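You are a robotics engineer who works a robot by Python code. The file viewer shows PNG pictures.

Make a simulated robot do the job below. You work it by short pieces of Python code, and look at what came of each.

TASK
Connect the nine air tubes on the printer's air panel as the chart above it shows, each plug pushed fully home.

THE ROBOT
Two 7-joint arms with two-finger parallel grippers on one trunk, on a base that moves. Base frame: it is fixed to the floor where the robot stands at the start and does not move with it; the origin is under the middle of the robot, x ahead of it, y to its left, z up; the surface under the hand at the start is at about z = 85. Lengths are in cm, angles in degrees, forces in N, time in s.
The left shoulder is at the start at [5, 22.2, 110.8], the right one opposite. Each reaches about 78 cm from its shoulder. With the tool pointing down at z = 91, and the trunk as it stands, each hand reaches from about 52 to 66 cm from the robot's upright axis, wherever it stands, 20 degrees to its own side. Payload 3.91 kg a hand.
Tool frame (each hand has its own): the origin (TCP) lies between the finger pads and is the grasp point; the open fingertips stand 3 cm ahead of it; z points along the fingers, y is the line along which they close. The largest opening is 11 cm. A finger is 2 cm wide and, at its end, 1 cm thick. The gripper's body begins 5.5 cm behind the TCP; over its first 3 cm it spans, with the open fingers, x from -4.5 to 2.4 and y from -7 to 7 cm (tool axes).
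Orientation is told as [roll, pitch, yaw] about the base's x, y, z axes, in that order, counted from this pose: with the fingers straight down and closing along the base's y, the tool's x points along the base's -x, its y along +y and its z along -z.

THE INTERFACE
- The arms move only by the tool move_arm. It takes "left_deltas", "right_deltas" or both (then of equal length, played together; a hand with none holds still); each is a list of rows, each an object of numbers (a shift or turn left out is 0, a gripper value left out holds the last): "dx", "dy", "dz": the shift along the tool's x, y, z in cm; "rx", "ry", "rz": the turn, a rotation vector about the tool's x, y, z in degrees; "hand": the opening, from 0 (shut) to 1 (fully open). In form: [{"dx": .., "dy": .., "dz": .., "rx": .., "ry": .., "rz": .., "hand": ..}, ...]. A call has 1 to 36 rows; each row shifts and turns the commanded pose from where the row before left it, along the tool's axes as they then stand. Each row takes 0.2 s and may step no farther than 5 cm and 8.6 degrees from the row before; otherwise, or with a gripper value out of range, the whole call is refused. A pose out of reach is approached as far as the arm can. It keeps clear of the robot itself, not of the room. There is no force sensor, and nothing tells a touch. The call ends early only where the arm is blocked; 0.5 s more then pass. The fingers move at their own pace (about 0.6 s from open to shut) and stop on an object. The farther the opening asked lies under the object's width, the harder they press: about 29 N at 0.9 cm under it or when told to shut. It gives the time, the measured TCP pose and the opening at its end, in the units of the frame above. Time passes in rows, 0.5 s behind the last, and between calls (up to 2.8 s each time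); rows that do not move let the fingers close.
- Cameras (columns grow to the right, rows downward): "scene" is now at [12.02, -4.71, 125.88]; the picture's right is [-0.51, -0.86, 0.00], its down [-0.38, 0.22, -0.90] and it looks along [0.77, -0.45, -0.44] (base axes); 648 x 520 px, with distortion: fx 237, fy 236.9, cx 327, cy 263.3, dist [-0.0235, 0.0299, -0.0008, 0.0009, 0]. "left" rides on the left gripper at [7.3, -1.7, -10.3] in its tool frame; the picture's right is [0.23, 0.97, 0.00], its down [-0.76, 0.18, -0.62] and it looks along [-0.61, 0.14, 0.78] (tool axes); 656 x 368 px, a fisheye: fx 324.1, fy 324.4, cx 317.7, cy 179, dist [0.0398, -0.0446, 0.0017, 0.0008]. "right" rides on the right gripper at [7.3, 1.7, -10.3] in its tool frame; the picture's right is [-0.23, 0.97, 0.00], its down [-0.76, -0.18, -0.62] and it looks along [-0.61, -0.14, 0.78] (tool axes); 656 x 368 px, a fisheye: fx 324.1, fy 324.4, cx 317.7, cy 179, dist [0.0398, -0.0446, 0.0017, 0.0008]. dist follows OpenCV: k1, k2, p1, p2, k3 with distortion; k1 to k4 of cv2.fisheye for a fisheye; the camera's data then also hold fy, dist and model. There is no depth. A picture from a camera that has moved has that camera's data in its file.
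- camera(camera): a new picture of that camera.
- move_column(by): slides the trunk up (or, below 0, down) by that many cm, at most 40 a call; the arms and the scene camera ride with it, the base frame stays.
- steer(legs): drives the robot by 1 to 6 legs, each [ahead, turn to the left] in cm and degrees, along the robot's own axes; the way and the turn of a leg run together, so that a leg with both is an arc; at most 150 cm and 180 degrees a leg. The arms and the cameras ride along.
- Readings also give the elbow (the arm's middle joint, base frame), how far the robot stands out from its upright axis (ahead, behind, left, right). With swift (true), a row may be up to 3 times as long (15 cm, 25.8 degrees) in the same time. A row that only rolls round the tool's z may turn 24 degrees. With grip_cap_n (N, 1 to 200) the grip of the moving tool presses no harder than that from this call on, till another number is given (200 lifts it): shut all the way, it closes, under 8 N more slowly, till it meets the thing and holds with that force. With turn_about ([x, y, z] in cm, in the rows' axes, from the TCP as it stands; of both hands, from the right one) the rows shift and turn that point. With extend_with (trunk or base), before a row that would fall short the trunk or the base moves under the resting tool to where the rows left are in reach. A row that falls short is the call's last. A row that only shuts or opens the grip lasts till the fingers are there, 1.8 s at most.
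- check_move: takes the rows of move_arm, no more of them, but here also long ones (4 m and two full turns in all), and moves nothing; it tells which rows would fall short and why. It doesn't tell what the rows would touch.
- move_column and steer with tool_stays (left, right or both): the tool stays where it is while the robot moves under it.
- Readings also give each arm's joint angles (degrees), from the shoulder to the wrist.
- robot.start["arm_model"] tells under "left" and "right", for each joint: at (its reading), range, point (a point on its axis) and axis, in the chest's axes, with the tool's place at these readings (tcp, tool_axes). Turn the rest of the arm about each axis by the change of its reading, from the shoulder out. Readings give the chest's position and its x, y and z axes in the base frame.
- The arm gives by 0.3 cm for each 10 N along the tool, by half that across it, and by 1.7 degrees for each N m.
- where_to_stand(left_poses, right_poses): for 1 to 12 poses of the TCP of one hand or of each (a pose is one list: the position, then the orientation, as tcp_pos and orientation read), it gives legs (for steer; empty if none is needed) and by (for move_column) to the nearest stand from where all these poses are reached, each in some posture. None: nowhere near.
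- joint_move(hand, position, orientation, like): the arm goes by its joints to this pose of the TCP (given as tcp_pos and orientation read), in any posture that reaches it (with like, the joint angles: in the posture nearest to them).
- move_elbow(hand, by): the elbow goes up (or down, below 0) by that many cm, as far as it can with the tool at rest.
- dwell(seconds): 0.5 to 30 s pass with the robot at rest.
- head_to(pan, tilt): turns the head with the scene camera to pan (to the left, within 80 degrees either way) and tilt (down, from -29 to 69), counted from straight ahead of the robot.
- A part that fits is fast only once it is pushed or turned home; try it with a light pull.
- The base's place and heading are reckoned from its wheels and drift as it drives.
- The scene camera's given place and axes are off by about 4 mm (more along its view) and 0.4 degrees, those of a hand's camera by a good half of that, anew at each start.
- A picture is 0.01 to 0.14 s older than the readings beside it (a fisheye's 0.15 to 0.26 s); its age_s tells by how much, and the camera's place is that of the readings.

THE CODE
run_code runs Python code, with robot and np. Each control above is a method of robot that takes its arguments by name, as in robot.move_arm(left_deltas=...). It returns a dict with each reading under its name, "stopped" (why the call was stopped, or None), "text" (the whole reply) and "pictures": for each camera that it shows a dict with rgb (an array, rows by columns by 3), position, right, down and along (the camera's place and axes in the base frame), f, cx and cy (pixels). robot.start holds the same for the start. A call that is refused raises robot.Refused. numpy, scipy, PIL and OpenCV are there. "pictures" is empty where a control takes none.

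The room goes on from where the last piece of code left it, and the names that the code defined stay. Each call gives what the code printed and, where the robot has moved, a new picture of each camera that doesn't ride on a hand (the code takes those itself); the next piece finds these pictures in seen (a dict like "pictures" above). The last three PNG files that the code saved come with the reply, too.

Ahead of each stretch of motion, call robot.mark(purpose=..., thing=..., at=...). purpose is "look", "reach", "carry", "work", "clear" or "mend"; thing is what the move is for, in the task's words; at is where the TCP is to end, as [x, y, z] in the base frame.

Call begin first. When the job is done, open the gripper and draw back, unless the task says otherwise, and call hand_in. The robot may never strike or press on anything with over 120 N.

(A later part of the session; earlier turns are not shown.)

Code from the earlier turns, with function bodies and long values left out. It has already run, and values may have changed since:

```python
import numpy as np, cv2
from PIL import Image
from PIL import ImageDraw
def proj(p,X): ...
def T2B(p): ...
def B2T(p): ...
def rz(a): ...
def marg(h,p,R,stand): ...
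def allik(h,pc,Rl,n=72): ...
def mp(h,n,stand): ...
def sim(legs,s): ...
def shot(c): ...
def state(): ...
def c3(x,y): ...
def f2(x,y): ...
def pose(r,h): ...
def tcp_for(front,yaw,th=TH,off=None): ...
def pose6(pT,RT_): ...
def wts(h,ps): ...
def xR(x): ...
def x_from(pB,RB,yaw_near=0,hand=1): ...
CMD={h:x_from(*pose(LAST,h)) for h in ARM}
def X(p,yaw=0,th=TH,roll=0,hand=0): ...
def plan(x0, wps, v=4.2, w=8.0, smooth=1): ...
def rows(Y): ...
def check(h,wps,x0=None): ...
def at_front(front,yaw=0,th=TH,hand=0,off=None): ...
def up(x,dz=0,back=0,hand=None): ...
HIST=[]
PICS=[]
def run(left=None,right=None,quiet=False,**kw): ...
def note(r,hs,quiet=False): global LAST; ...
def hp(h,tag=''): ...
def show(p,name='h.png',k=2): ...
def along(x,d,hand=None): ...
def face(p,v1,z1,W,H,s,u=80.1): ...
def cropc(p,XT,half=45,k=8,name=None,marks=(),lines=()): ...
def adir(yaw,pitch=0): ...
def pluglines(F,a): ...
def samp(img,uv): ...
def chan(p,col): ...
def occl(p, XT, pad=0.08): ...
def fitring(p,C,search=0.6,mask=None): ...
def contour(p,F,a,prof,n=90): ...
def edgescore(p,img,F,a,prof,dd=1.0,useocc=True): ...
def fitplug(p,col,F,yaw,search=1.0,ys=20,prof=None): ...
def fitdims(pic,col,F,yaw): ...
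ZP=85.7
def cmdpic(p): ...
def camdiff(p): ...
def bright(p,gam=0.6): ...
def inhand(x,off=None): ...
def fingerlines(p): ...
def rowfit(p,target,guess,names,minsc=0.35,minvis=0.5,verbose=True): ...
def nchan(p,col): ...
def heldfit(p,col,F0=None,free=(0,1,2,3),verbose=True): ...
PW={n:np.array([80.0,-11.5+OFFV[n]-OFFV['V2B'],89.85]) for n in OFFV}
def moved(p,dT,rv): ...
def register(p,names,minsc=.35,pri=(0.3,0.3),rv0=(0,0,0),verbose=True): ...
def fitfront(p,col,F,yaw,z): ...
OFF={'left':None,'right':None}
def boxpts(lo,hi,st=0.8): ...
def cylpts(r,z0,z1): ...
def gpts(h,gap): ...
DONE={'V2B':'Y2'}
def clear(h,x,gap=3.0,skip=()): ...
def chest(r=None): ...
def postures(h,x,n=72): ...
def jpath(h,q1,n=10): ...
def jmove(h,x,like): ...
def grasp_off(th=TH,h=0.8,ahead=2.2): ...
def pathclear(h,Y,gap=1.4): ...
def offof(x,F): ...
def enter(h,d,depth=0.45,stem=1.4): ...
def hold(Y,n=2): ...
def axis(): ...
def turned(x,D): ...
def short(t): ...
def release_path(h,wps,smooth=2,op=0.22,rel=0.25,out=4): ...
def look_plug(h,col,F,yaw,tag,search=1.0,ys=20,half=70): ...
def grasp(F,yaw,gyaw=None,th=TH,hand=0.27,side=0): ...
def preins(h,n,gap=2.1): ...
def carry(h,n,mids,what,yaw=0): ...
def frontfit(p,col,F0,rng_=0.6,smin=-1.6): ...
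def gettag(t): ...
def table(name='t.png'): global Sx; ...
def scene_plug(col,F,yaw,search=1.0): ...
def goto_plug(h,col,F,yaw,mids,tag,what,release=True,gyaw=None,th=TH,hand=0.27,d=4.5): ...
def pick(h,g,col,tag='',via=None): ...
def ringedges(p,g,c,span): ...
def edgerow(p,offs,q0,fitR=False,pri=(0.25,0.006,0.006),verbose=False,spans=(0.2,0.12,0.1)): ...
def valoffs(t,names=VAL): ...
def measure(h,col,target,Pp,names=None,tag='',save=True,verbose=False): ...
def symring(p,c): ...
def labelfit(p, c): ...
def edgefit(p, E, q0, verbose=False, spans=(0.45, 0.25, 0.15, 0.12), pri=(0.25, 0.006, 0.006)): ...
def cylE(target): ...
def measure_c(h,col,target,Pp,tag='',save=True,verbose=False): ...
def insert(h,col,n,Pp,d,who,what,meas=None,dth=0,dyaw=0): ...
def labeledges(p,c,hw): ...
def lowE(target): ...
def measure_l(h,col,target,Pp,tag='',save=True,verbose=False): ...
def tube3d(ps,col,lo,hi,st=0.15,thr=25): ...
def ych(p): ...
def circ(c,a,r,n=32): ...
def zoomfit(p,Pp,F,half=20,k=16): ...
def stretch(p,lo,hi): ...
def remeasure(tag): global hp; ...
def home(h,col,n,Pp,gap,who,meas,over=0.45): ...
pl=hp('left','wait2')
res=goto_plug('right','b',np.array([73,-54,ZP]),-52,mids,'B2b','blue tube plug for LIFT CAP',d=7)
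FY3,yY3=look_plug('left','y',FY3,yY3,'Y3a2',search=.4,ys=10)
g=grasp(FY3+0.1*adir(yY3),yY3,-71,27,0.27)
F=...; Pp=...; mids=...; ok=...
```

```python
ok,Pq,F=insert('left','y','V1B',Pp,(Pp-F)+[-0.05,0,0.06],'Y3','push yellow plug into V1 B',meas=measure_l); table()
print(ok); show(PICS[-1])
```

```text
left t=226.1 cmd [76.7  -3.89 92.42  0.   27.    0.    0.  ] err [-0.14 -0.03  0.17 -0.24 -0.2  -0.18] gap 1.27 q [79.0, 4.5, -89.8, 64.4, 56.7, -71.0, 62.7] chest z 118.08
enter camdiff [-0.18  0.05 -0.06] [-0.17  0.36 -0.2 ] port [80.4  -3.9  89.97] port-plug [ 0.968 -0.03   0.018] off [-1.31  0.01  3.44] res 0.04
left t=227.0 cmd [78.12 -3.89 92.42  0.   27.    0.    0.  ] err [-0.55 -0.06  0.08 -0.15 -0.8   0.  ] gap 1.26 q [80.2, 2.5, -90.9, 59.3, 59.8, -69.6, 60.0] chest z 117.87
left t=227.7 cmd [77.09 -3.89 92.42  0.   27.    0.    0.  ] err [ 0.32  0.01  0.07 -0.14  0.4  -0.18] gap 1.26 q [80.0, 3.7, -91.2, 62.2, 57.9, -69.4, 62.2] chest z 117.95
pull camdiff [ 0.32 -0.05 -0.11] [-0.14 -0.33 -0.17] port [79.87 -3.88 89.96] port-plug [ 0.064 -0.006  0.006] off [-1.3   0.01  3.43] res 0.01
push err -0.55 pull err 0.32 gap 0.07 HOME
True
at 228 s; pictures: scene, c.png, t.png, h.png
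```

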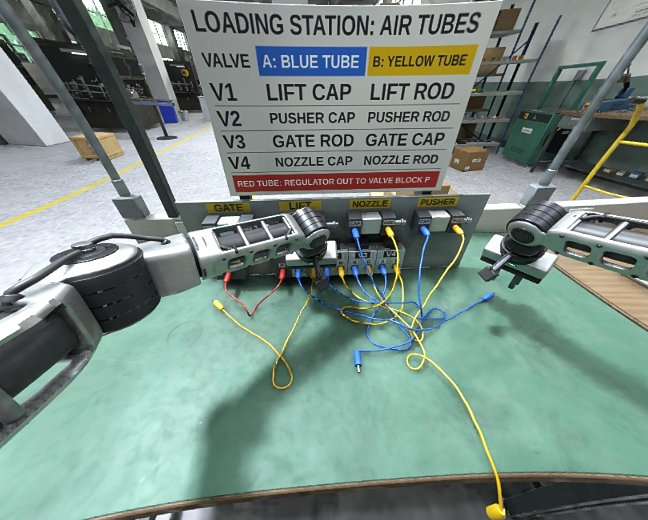

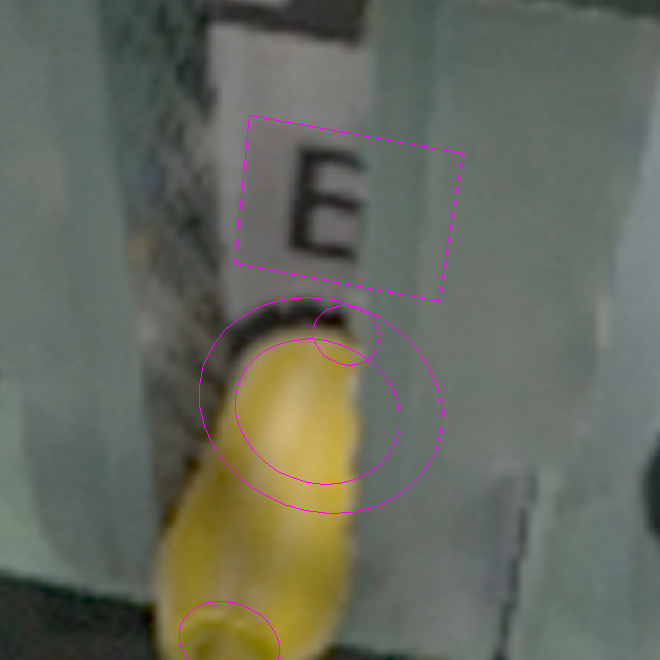

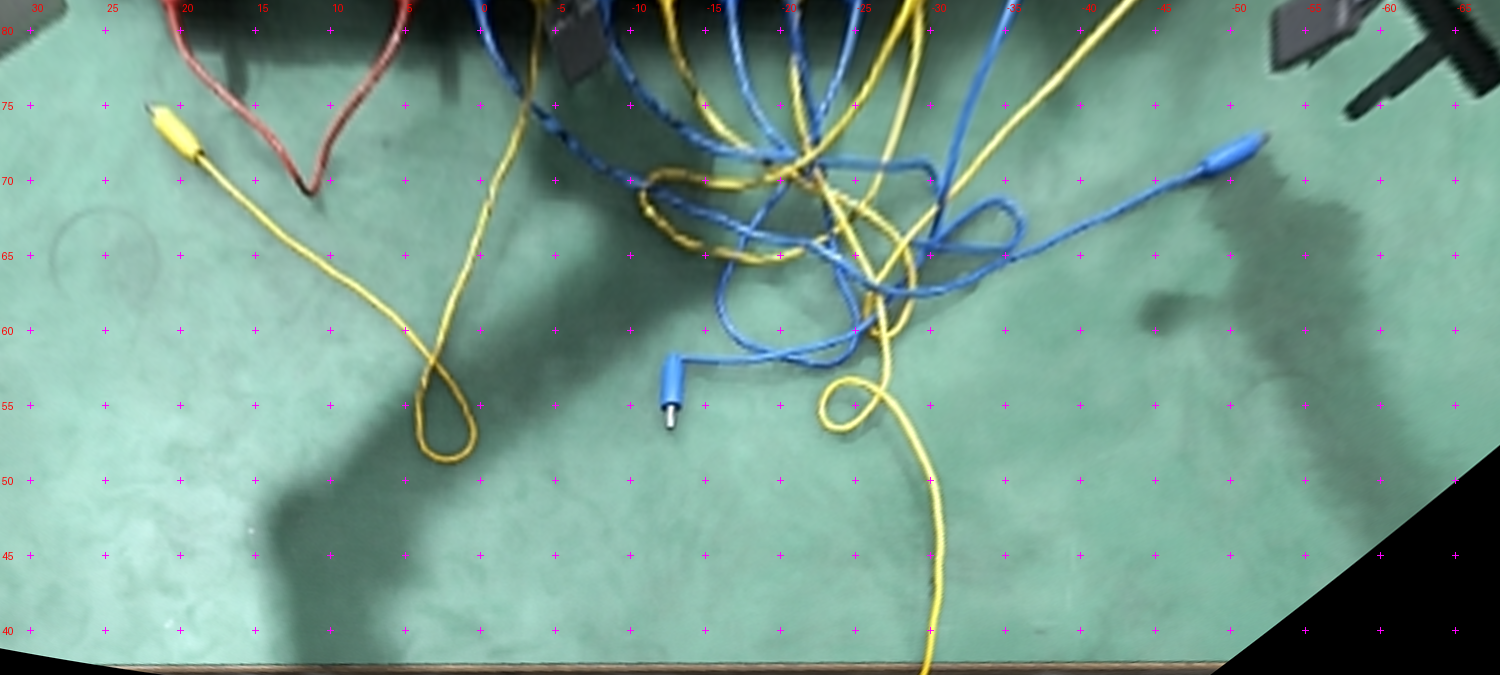

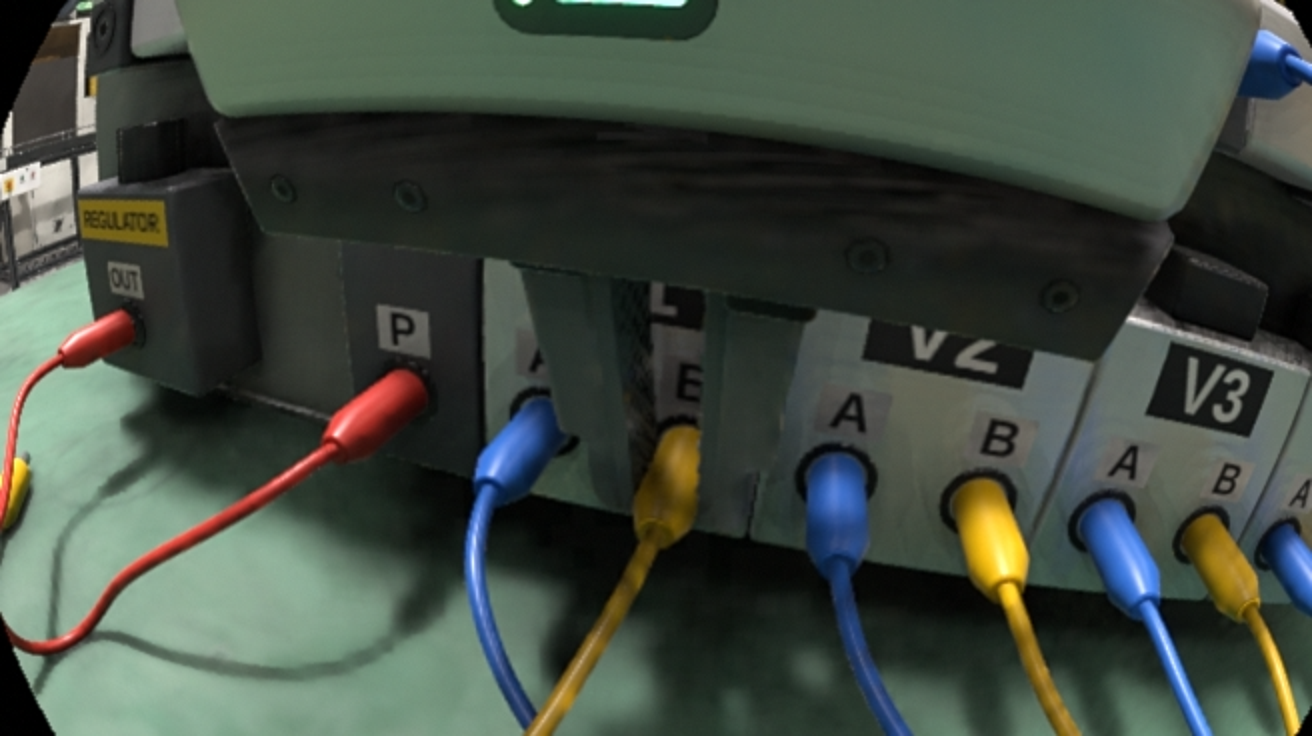

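```python
ims=[]
for t in ('V1B pre','V1B enter'):
    q=gettag(t)
    for n,c in (('OUT',np.array([80.1,18.33,89.9])),('P',np.array([80.1,4.1,89.95]))):
        ims.append(cropc(stretch(q,10,130),c-[0.6,0,-.4],half=24 if n=='OUT' else 36,k=12 if n=='OUT' else 8,lines=pluglines(c,adir(0))[:3]+[circ(c,adir(0),1.04)]))
im=Image.new('RGB',(1152,1152))
for i,t in enumerate(ims): im.paste(t,((i%2)*576,(i//2)*576))
im.save('z.png')
```

```text
at 228 s; pictures: z.png
```

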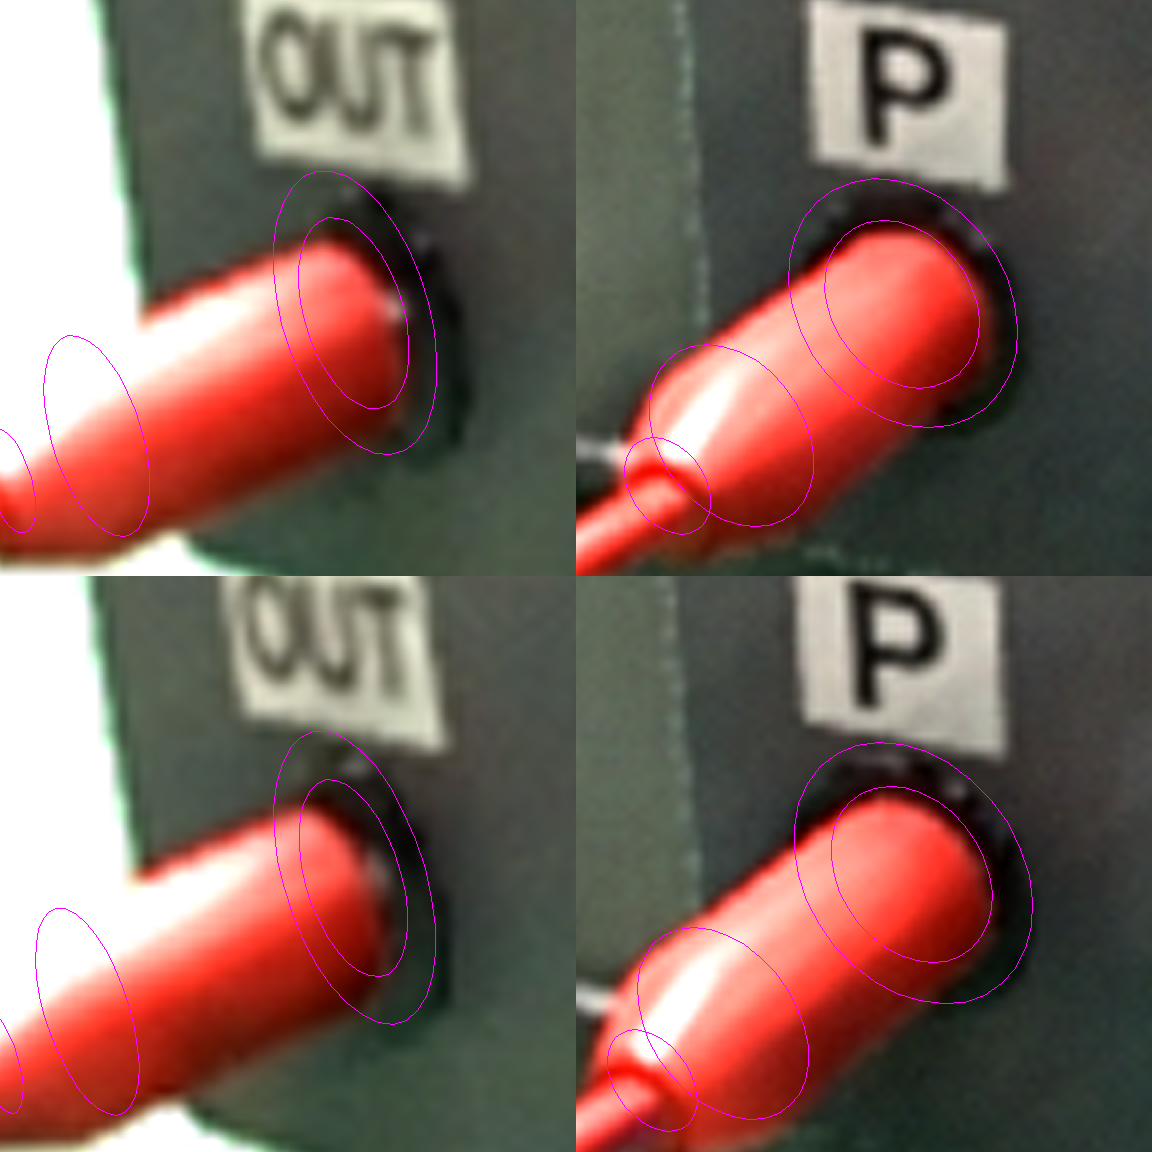

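```python
FO=np.array([79.85,18.33,89.88])
gO=at_front(FO,0,27,0.25,off=grasp_off(27,0.7))
Y,w=release_path('left',[X([71.5,2,99],0,27,0,0.25),X([72,14.5,99],0,27,0,0.25),(along(gO,-5),4.2),(along(gO,-3),2.5)])
c=check('left',w+[gO]); pcl=pathclear('left',Y[5:],2.75); print(len(Y),pcl,short(c),gO,clear('left',gO,2.75,skip=('OUT',)))
if 'every row' in c and pcl[0]>0.3:
    robot.mark(purpose='clear',thing='yellow plug in V1 B',at=list(T2B(w[0][0][:3]))); run(left=Y[:2],quiet=True)
    robot.mark(purpose='mend',thing='red plug in regulator OUT, not quite flush',at=list(T2B(gO[:3])))
    run(left=hold(Y[2:],2))
    p=hp('left','OUT re'); pc_=cmdpic(p); F,yaw,s=fitplug(pc_,'r',FO,0,0.4,0); print(F,yaw,s,camdiff(p))
    Pe=edgefit(pc_,lowE('OUT'),np.array([80.15,18.33,89.88]),True,spans=(0.35,0.25,0.18,0.12,0.1))[:3]; print(Pe)
    cropc(bright(pc_,.5),F,half=55,k=7,name='c.png',lines=pluglines(F,adir(yaw))[:3]+[circ(Pe,adir(0),1.04)]); show(p); table()
```

```text
14 (1.46, 'OUT', 8) 10 rows: every row is in reach [77.17903502 18.33       92.30701007  0.         27.          0.          0.25      ] [(0.61, 'reg'), (1.76, 'cylG'), (2.89, 'rodG')]
left t=231.1 cmd [75.82 18.33 94.98  0.   27.    0.    0.25] err [ 0.07 -0.07  0.15 -0.1   0.1  -0.09] gap 2.74 q [81.1, 40.2, -88.2, 85.4, 63.7, -66.3, 47.9] chest z 118.06
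[79.97334723 18.3991706  89.88      ] 1.5979246324910024 5.4725561077886296 (array([ 0.  , -0.11, -0.19]), array([ 0.02, -0.01, -0.09]))
{np.str_('P'): 44, np.str_('OUT'): 32, np.str_('V1A'): 35, np.str_('V1B'): 28, np.str_('V2A'): 0, np.str_('V2B'): 0, np.str_('V3A'): 0, np.str_('V3B'): 0, np.str_('V4A'): 0, np.str_('V4B'): 0} med 0.35 yaw -0.20 slope -0.28
[80.21407351 18.35218201 89.9458454 ]
at 231 s; pictures: scene, c.png, h.png, t.png
```

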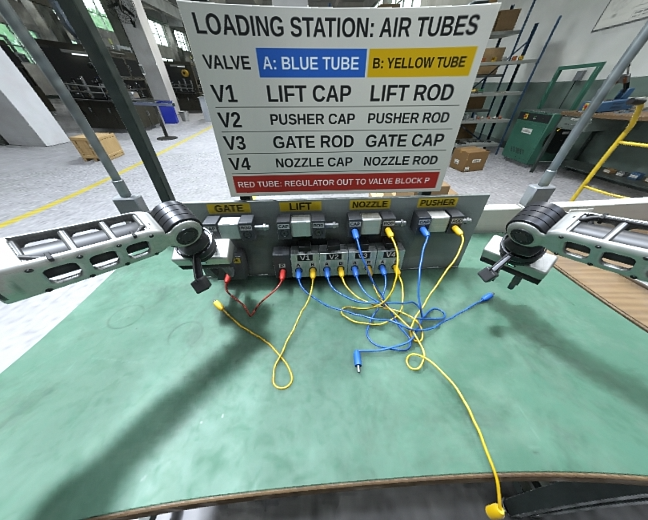

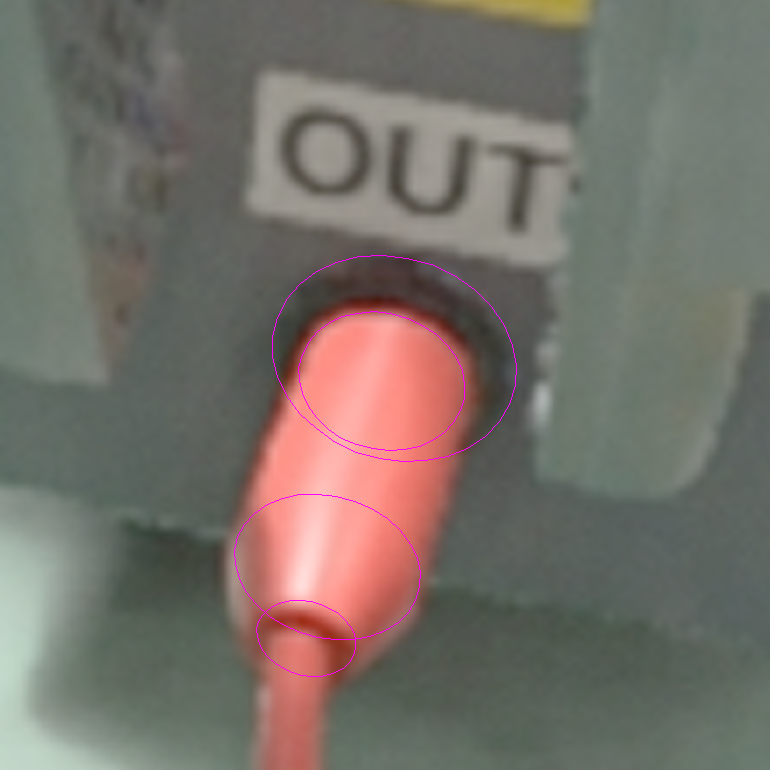

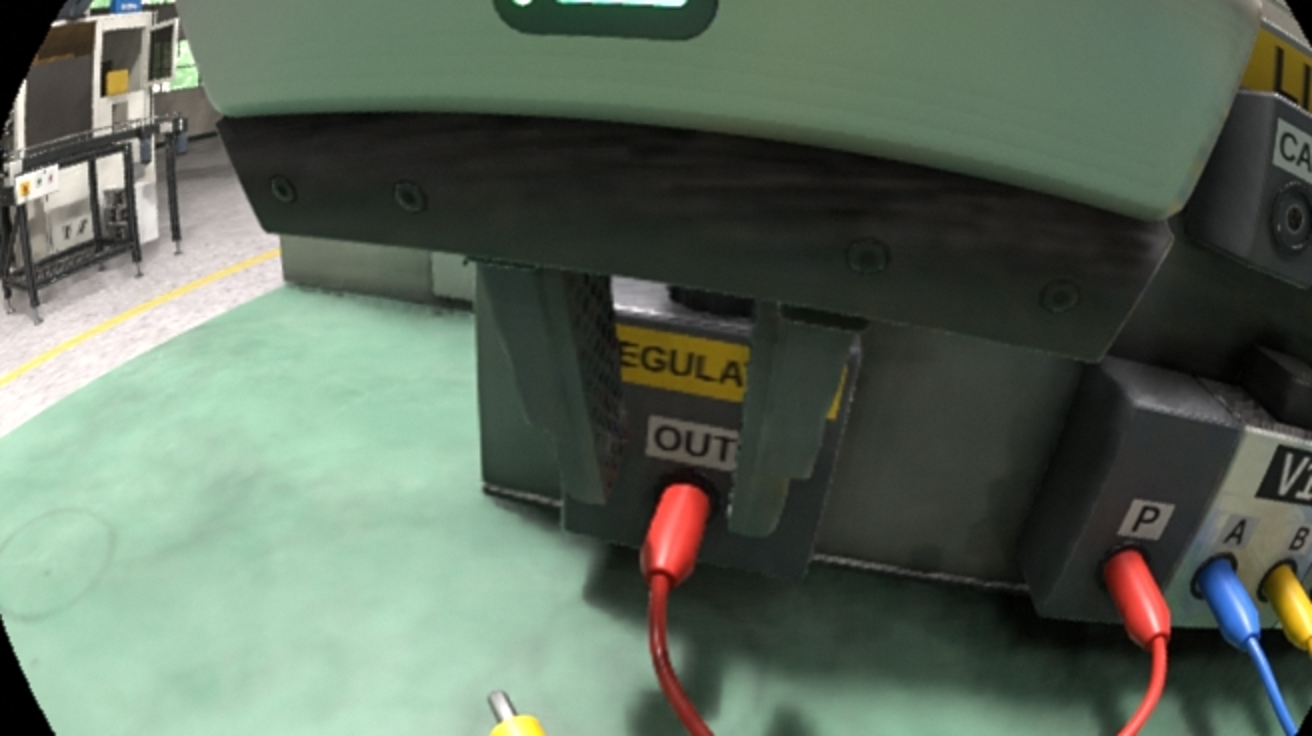

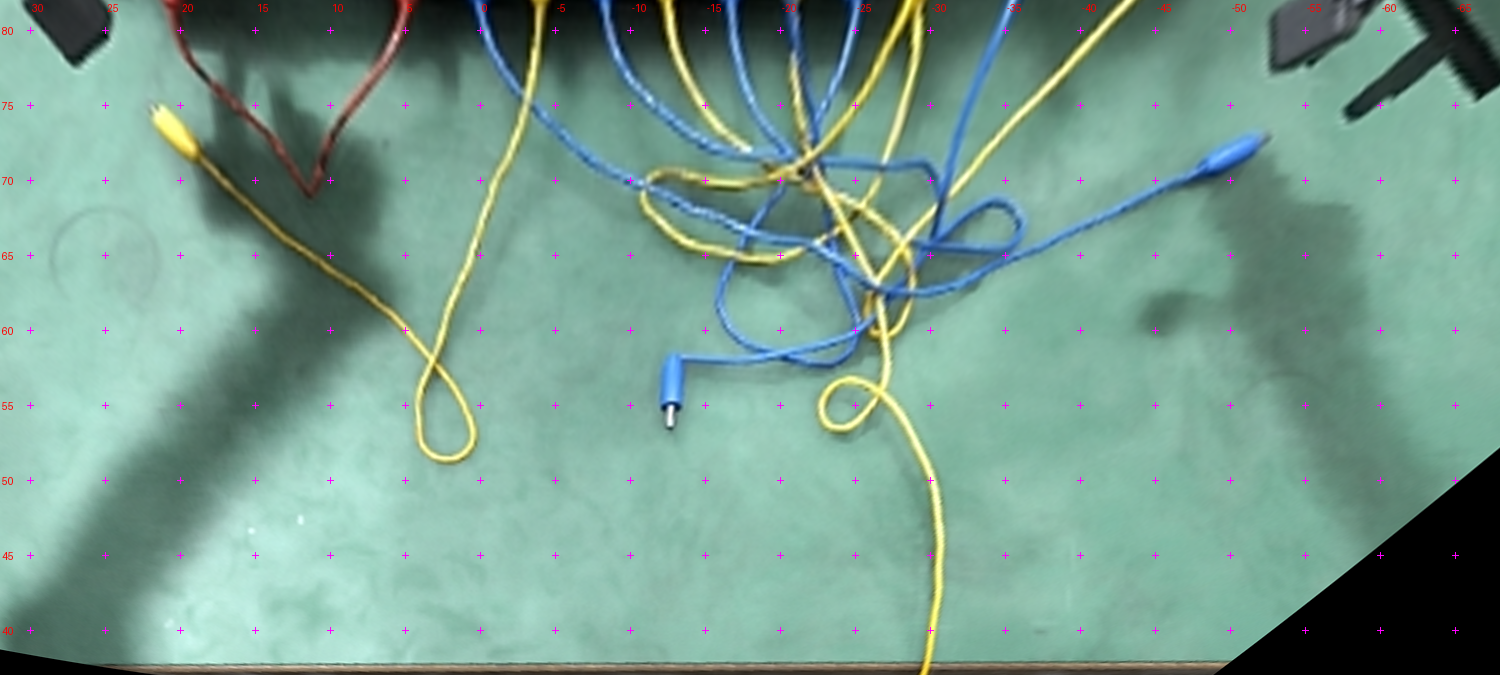

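```python
gO=at_front(np.array([79.9,18.34,89.92]),0,27,0.25,off=grasp_off(27,0.7))
Y=plan(CMD['left'],[(gO,1.5)],smooth=1); cl=gO.copy(); cl[6]=0
run(left=np.vstack([Y,gO,cl,cl])); OFF['left']=grasp_off(27,0.7)
def gapof(Pq,F,h): d=Pq-F; return round(d[0]+d[2]/np.tan(np.radians(57.7-CMD[h][4])),2)
p,Pp,F=measure_l('left','r','OUT',np.array([80.2,18.35,89.92]),tag='regrip'); print('gap',gapof(Pp,F,'left')); OFF['left']=offof(p['cmd'],F)
x=CMD['left'].copy(); x[0]+=0.8
run(left=hold(plan(CMD['left'],[(x,0.4)],smooth=0),2))
p,Pq,F=measure_l('left','r','OUT',Pp+[-.5,0,0],tag='repush'); print('gap',gapof(Pq,F,'left'))
```

```text
left t=232.8 cmd [77.23 18.34 92.35  0.   27.    0.    0.  ] err [ 0.14  0.01  0.12 -0.15 -0.    0.  ] gap 1.26 q [78.5, 37.3, -88.5, 79.4, 62.8, -63.0, 45.8] chest z 118.06
regrip camdiff [-0.05 -0.05 -0.08] [0.06 0.04 0.05] port [80.24 18.31 89.9 ] port-plug [ 0.369 -0.052 -0.019] off [-1.25  0.02  3.36] res 0.08
gap 0.34
left t=233.7 cmd [78.03 18.34 92.35  0.   27.    0.    0.  ] err [-0.31  0.    0.09 -0.09 -0.6  -0.09] gap 1.25 q [78.5, 36.2, -88.2, 77.2, 63.9, -63.2, 44.2] chest z 118.09
repush camdiff [-0.29 -0.01  0.04] [ 0.05  0.66 -0.08] port [76.73 21.07 91.03] port-plug [-3.931  2.711  1.106] off [-1.24  0.02  3.36] res 0.00
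gap -2.07
at 234 s; pictures: scene, c.png
```

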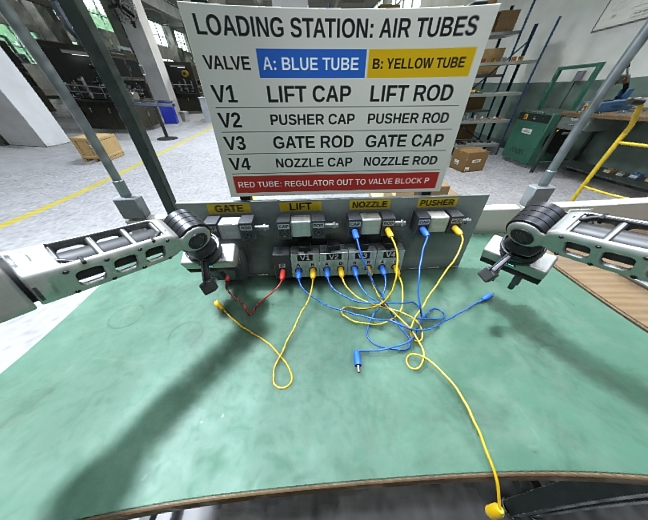

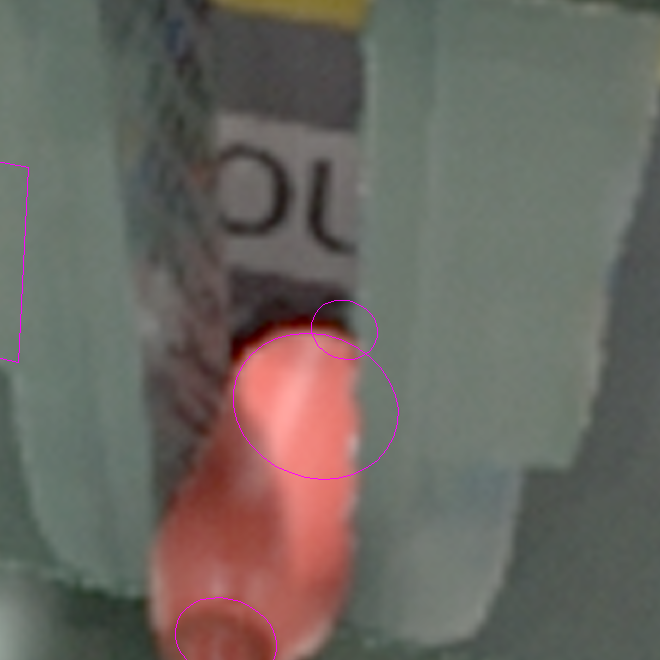

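```python
p,Pq,F=measure_l('left','r','OUT',Pp+[.45,0,0],tag='repush2',verbose=True); print('gap',gapof(Pq,F,'left')); show(p)
print([len(HIST),HIST[-1]])
for e in HIST:
    if len(e)>=3 and abs(e[2][3])<3 and e[2][0]>76: print(e[0],e[1] if not hasattr(e[1],'round') else e[1].round(2),np.round(e[2][:5],2), [np.round(t,2) for t in e[3:]])
```

```text
{np.str_('P'): 44, np.str_('OUT'): 7, np.str_('V1A'): 35, np.str_('V1B'): 0, np.str_('V2A'): 0, np.str_('V2B'): 0, np.str_('V3A'): 0, np.str_('V3B'): 0, np.str_('V4A'): 0, np.str_('V4B'): 0} med 0.35 yaw -0.19 slope -0.35
repush2 camdiff [-0.29 -0.01  0.04] [ 0.05  0.66 -0.08] port [80.7  18.26 89.87] port-plug [ 0.044 -0.104 -0.053] off [-1.24  0.03  3.36] res 0.08
gap -0.05
[110, ('left', array([78.02903502, 18.34      , 92.34701007,  0.        , 27.        ,  0.        ,  0.        ]), array([77.71676369, 18.34124157, 92.44      , -0.09446355, 26.40003476, -0.08957117,  1.        ]), {'stopped': None, 'text': "time: 233.7\nleft_tcp_pos: [79.66, -5.53, 92.44]\nleft_orientation: [-0.1, -26.4, -17.3]\nleft_finger_gap: 1.25\nleft_joint angles: [78.5, 36.2, -88.2, 77.2, 63.9, -63.2, 44.2]\nleft_elbow: [54.1, 19.73, 113.25]\nright_tcp_pos: [51.61, -67.95, 94.38]\nright_orientation: [0.1, -27.1, -69.3]\nright_finger_gap: 2.95\nright_joint angles: [75.0, 68.0, -83.2, 90.5, 57.4, -77.8, 81.5]\nright_elbow: [20.06, -62.2, 115.05]\nleft joints allow a turn about the tool's z of: [220.0, -190.0]\ntrunk travel left (down, up): [-42.2, 6.1]\nrobot x, y, heading: [15.73, -9.55, -14.7]\nstands out: [63.1, 29.3, 44.5, 55.0]\nchest position: [15.52, -9.71, 118.09]\nchest axes: [[0.9667, -0.2559, 0.0011], [0.2559, 0.9667, 0.0], [-0.0011, 0.0003, 1.0]]\nhead pan, tilt: [-6.0, 38.0]", 'time': 233.7, 'left_tcp_pos': [79.66, -5.53, 92.44], 'left_orientation':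 [-0.1, -26.4, -17.3], 'left_finger_gap': 1.25, 'left_joint angles': [78.5, 36.2, -88.2, 77.2, 63.9, -63.2, 44.2], 'left_elbow': [54.1, 19.73, 113.25], 'right_tcp_pos': [51.61, -67.95, 94.38], 'right_orientation': [0.1, -27.1, -69.3], 'right_finger_gap': 2.95, 'right_joint angles': [75.0, 68.0, -83.2, 90.5, 57.4, -77.8, 81.5], 'right_elbow': [20.06, -62.2, 115.05], "left joints allow a turn about the tool's z of": [220.0, -190.0], 'trunk travel left (down, up)': [-42.2, 6.1], 'robot x, y, heading': [15.73, -9.55, -14.7], 'stands out': [63.1, 29.3, 44.5, 55.0], 'chest position': [15.52, -9.71, 118.09], 'chest axes': [[0.9667, -0.2559, 0.0011], [0.2559, 0.9667, 0.0], [-0.0011, 0.0003, 1.0]], 'head pan, tilt': [-6.0, 38.0], 'pictures': {}})]
Traceback (most recent call last):
  File "code110", line 4, in <module>
    if len(e)>=3 and abs(e[2][3])<3 and e[2][0]>76: print(e[0],e[1] if not hasattr(e[1],'round') else e[1].round(2),np.round(e[2][:5],2), [np.round(t,2) for t in e[3:]])
                                                                                                                                           ~~~~~~~~^^^^^
TypeError: unsupported operand type(s) for *: 'dict' and 'float'
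at 234 s; pictures: c.png, h.png
```

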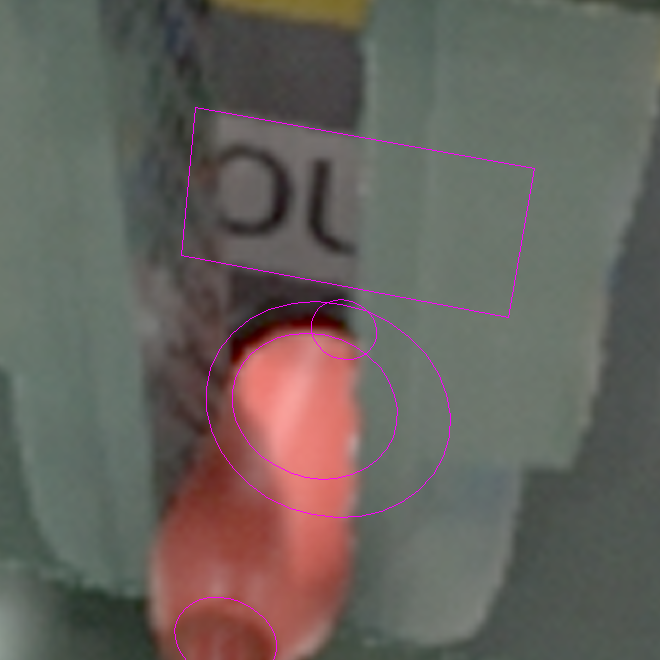

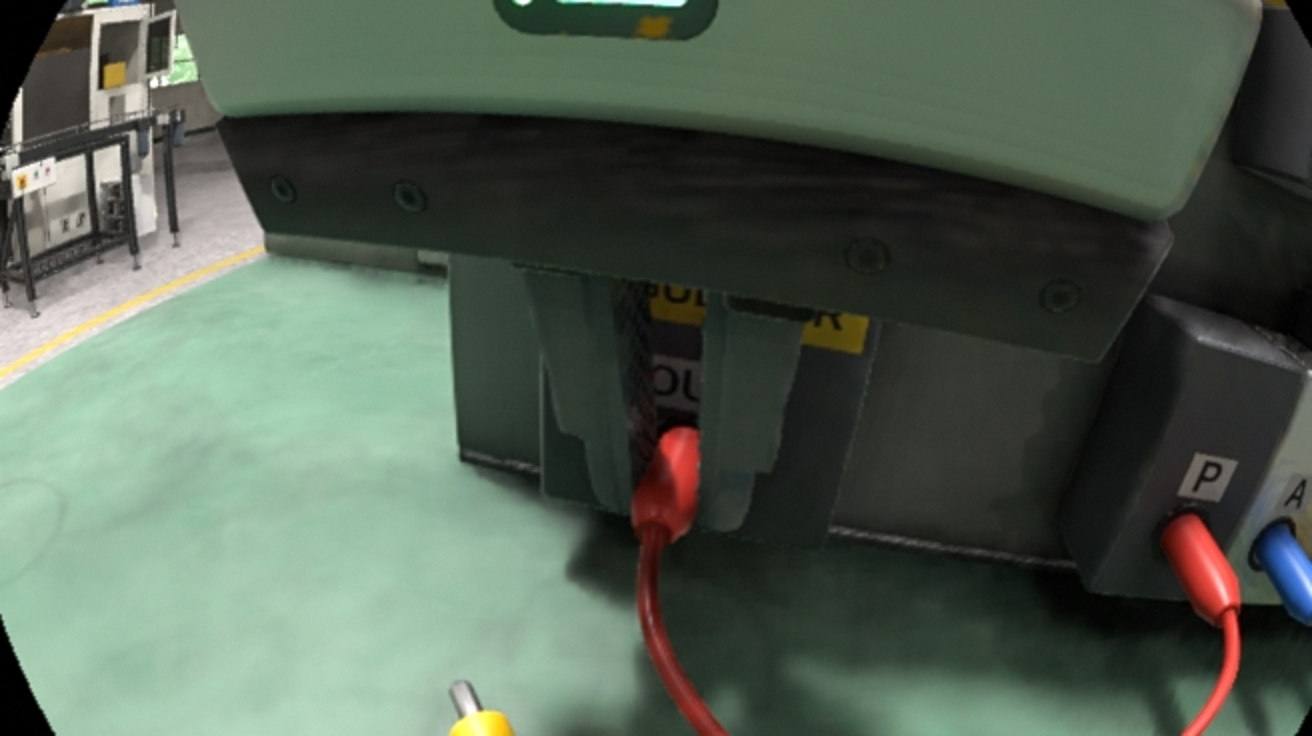

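```python
x=CMD['left'].copy(); x[0]-=0.9
run(left=hold(plan(CMD['left'],[(x,1.3)],smooth=0),2))
p,Pq,F=measure_l('left','r','OUT',Pp+[-.3,0,0],tag='pull2'); print('gap',gapof(Pq,F,'left'))
for e in HIST:
    if abs(e[2][3])<3 and e[2][0]>75.9: print(e[0],e[1][:3].round(2),(e[2][:5]-e[1][:5]).round(2))
```

```text
left t=234.4 cmd [77.13 18.34 92.35  0.   27.    0.    0.  ] err [ 0.55  0.13  0.13 -0.1   0.5  -0.09] gap 1.25 q [78.2, 37.3, -88.2, 79.3, 62.3, -62.6, 45.8] chest z 118.03
pull2 camdiff [ 0.31  0.02 -0.18] [-0.07 -0.38 -0.04] port [79.72 18.36 89.93] port-plug [-0.044  0.005  0.005] off [-1.25  0.02  3.36] res 0.01
gap -0.04
left [ 77.73 -11.46  92.31] [-0.34 -0.18  0.19  0.29 -0.5 ]
left [ 76.98 -11.46  92.31] [ 0.34 -0.1   0.16 -0.14  0.7 ]
right [ 76.24 -23.01  92.24] [-0.12  0.11 -0.04  0.04 -0.2 ]
right [ 77.16 -23.01  92.24] [-0.36  0.15 -0.03 -0.12 -0.3 ]
right [ 76.41 -23.01  92.24] [ 0.37  0.16 -0.07 -0.09  0.2 ]
right [ 76.24 -26.64  92.36] [ 0.06 -0.08 -0.02  0.01 -0.2 ]
right [ 77.5  -26.64  92.36] [-0.33 -0.13  0.01  0.02 -0.7 ]
right [ 76.7  -26.64  92.36] [ 0.46 -0.09 -0.04 -0.04  0.3 ]
right [ 76.95 -26.64  92.36] [-0.08  0.03  0.03  0.   -0.2 ]
right [ 76.72 -15.39  92.37] [-0.05 -0.02  0.03 -0.04 -0.1 ]
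right [ 77.98 -15.39  92.37] [-0.39  0.01  0.07  0.06 -0.5 ]
right [ 77.18 -15.39  92.37] [0.46 0.08 0.1  0.06 0.7 ]
right [ 77.43 -15.39  92.37] [0.09 0.03 0.12 0.1  0.  ]
right [ 76.71 -19.23  92.39] [-0.11  0.06  0.    0.1  -0.1 ]
right [ 77.9  -19.23  92.39] [-0.33  0.05 -0.08  0.31 -0.6 ]
right [ 77.1  -19.23  92.39] [ 0.44  0.04 -0.03  0.4   0.3 ]
right [ 77.35 -19.23  92.39] [-0.04 -0.06  0.07 -0.25  0.1 ]
right [76.84 -7.86 92.45] [-0.08  0.12  0.1   0.14  0.1 ]
right [78.22 -7.86 92.45] [-0.56  0.06  0.15 -0.11 -0.5 ]
right [77.42 -7.86 92.45] [0.2  0.06 0.11 0.14 0.3 ]
right [77.67 -7.86 92.45] [-0.    0.03  0.12  0.14  0.3 ]
right [ 76.37 -14.56 104.09] [-0.1   0.06  0.09 -0.09 -0.2 ]
right [ 77.53 -14.56 104.09] [-0.41  0.08 -0.03  0.1  -0.4 ]
right [ 76.68 -14.56 104.09] [ 0.31 -0.   -0.08 -0.1   0.5 ]
right [ 76.93 -14.56 104.09] [-0.05  0.    0.09 -0.1   0.2 ]
right [ 76.64 -39.94 104.37] [-0.02  0.17 -0.13  0.3  -0.2 ]
right [ 77.93 -39.94 104.37] [-0.28  0.15 -0.2   0.34 -0.7 ]
right [ 77.08 -39.94 104.37] [ 0.51  0.14 -0.13  0.2   0.5 ]
right [ 77.33 -39.94 104.37] [-0.01  0.02 -0.1   0.2   0.1 ]
right [ 76.34 -31.73 104.4 ] [-0.02  0.2  -0.13 -0.05 -0.4 ]
right [ 77.61 -31.73 104.4 ] [-0.3   0.26 -0.13  0.05 -1.  ]
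right [ 76.76 -31.73 104.4 ] [ 0.45  0.11 -0.26  0.15  0.4 ]
right [ 77.01 -31.73 104.4 ] [ 0.11  0.03 -0.13  0.2  -0.1 ]
right [ 76.91 -22.89 104.32] [-0.16  0.19 -0.11  0.3  -0.2 ]
right [ 78.02 -22.89 104.32] [-0.31  0.11 -0.02  0.16 -0.8 ]
right [ 77.17 -22.89 104.32] [ 0.4   0.   -0.15  0.2   0.4 ]
right [ 77.42 -22.89 104.32] [ 0.08  0.    0.03 -0.36  0.  ]
right [76.51  4.07 92.54] [-0.03  0.02  0.    0.01 -0.4 ]
right [77.79  4.07 92.54] [-0.34  0.15 -0.04 -0.09 -0.7 ]
right [76.94  4.07 92.54] [ 0.48  0.12 -0.09  0.2   0.1 ]
right [77.19  4.07 92.54] [0.12 0.12 0.04 0.24 0.2 ]
left [76.22 18.32 92.22] [-0.03  0.02  0.25  0.37  0.1 ]
left [77.46 18.32 92.22] [-0.43 -0.06  0.24  0.36 -0.6 ]
left [76.61 18.32 92.22] [0.35 0.06 0.13 0.05 0.5 ]
left [76.86 18.32 92.22] [ 0.04 -0.02  0.06  0.11 -0.2 ]
right [76.61 -0.11 92.47] [-0.11  0.01 -0.02 -0.19 -0.3 ]
right [77.98 -0.11 92.47] [-0.38  0.09 -0.02 -0.19 -0.6 ]
right [77.13 -0.11 92.47] [ 0.37 -0.09 -0.11 -0.2   0.5 ]
right [77.38 -0.11 92.47] [-0.01  0.09 -0.08 -0.    0.  ]
left [76.7  -3.89 92.42] [-0.14 -0.03  0.17 -0.24 -0.2 ]
left [78.12 -3.89 92.42] [-0.55 -0.06  0.08 -0.15 -0.8 ]
left [77.09 -3.89 92.42] [ 0.32  0.01  0.07 -0.14  0.4 ]
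left [77.34 -3.89 92.42] [-0.05 -0.07  0.07 -0.14  0.  ]
left [77.23 18.34 92.35] [ 0.14  0.01  0.12 -0.15 -0.  ]
left [78.03 18.34 92.35] [-0.31  0.    0.09 -0.09 -0.6 ]
left [77.13 18.34 92.35] [ 0.55  0.13  0.13 -0.1   0.5 ]
at 234 s; pictures: scene, c.png
```

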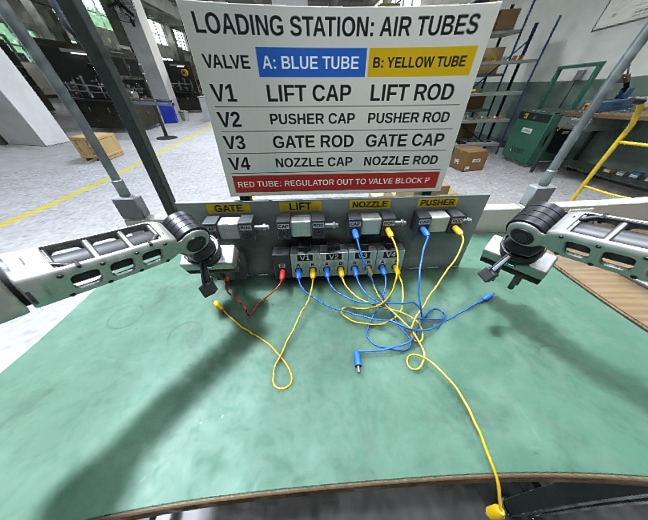

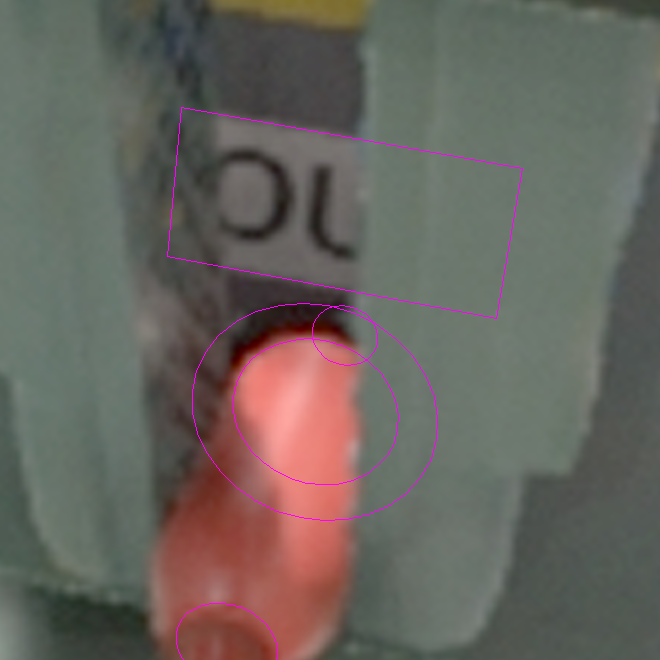

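```python
def bestviews(n,k=2,start=None):
    idx=[i for i,q in enumerate(PICS) if q['tag'].startswith(n+' pull')][-1] if start is None else start
    c=np.array(PW[n],float); out=[]
    for i,q in enumerate(PICS):
        if i<=idx: continue
        pos=B2T(np.array(q['position'])); d=c-pos
        if T2B(d)@np.array(q['along'])<0.2*np.linalg.norm(d): continue
        uv=proj(q,T2B(np.array([c,c-[0.3,0,0]])))
        if not(15<uv[0,0]<641 and 12<uv[0,1]<356): continue
        if np.hypot(uv[0,0]-317.7,uv[0,1]-179)>335: continue
        R=circ(c,adir(0),1.0,12)
        if occl(cmdpic(q),R,0.1).mean()>0.35: continue
        out.append((round(float(np.linalg.norm(uv[1]-uv[0])/0.3),1),i,q['tag']))
    return sorted(out,reverse=True)[:k]
for n in DONE: print(n,bestviews(n,5))
```

```text
V2B [(12.1, 80, 'V1A pull'), (11.8, 87, 'V1B pull'), (11.8, 36, 'V3B pull'), (11.8, 25, 'V4B pull'), (11.5, 79, 'V1A enter')]
V4A [(14.4, 42, 'B4b pre'), (12.0, 31, 'V3A pull'), (11.8, 41, 'V2A pull'), (11.4, 30, 'V3A enter'), (11.3, 87, 'V1B pull')]
V4B [(13.5, 42, 'B4b pre'), (12.1, 31, 'V3A pull'), (12.0, 36, 'V3B pull'), (11.6, 30, 'V3A enter'), (11.2, 35, 'V3B enter')]
V3A [(12.4, 87, 'V1B pull'), (12.3, 41, 'V2A pull'), (11.6, 86, 'V1B enter'), (11.6, 80, 'V1A pull'), (11.4, 40, 'V2A enter')]
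V3B [(12.3, 41, 'V2A pull'), (12.1, 87, 'V1B pull'), (11.5, 86, 'V1B enter'), (11.5, 40, 'V2A enter'), (10.9, 47, 'NC pull')]
V2A [(12.1, 80, 'V1A pull'), (12.1, 68, 'P pull'), (11.3, 79, 'V1A enter'), (11.3, 67, 'P enter'), (10.9, 87, 'V1B pull')]
NC [(11.8, 62, 'NR pull'), (11.7, 57, 'PC pull'), (11.2, 56, 'PC enter'), (11.1, 61, 'NR enter'), (10.5, 55, 'PC pre')]
PR [(11.9, 57, 'PC pull'), (11.2, 62, 'NR pull'), (11.1, 56, 'PC enter'), (10.9, 61, 'NR enter'), (10.2, 60, 'NR pre')]
PC [(12.1, 62, 'NR pull'), (11.5, 61, 'NR enter'), (10.3, 60, 'NR pre')]
NR [(8.4, 66, 'P pre2'), (8.4, 65, 'P pre')]
P [(12.5, 91, 'OUT repush2'), (12.5, 90, 'OUT repush'), (12.3, 92, 'OUT pull2'), (12.1, 89, 'OUT regrip'), (12.1, 87, 'V1B pull')]
OUT []
V1A [(11.6, 91, 'OUT repush2'), (11.6, 90, 'OUT repush'), (11.4, 92, 'OUT pull2'), (11.3, 89, 'OUT regrip'), (10.5, 88, 'OUT re')]
V1B [(9.8, 88, 'OUT re')]
at 234 s; pictures: none, as the robot has not moved
```

```python
def sheet(items,name='z.png',cols=4,S=360,half=20):
    im=Image.new('RGB',(cols*S,S*int(np.ceil(len(items)/cols))))
    for j,(n,i) in enumerate(items):
        q=PICS[i]; c=np.array(PW[n],float); uv=proj(q,T2B(c))[0].astype(int)
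        w=q['rgb'][max(0,uv[1]-22):uv[1]+22,max(0,uv[0]-22):uv[0]+22]; hi=np.percentile(w,97)
        qq=dict(q); qq['rgb']=(255*np.clip(q['rgb']/hi,0,1)**0.65).astype(np.uint8)
        t=cropc(qq,c-[0.3,0,0],half=half,k=S//(2*half)); ImageDraw.Draw(t).text((4,4),'%s in %s'%(n,q['tag']),fill=(255,0,255)); im.paste(t,((j%cols)*S,(j//cols)*S))
    im.save(name)
sheet([('V1A',91),('V1B',88),('V2A',80),('V2B',80),('V3A',87),('V3B',41),('V4A',42),('V4B',42),('V4A',31),('V4B',31),('P',87),('P',91)],half=24,S=384)
sheet([('NC',62),('NC',57),('PR',57),('PR',62),('PC',62),('PC',61),('NR',66),('NC',66)],name='z2.png',half=24,S=384)
```

```text
at 234 s; pictures: z.png, z2.png
```

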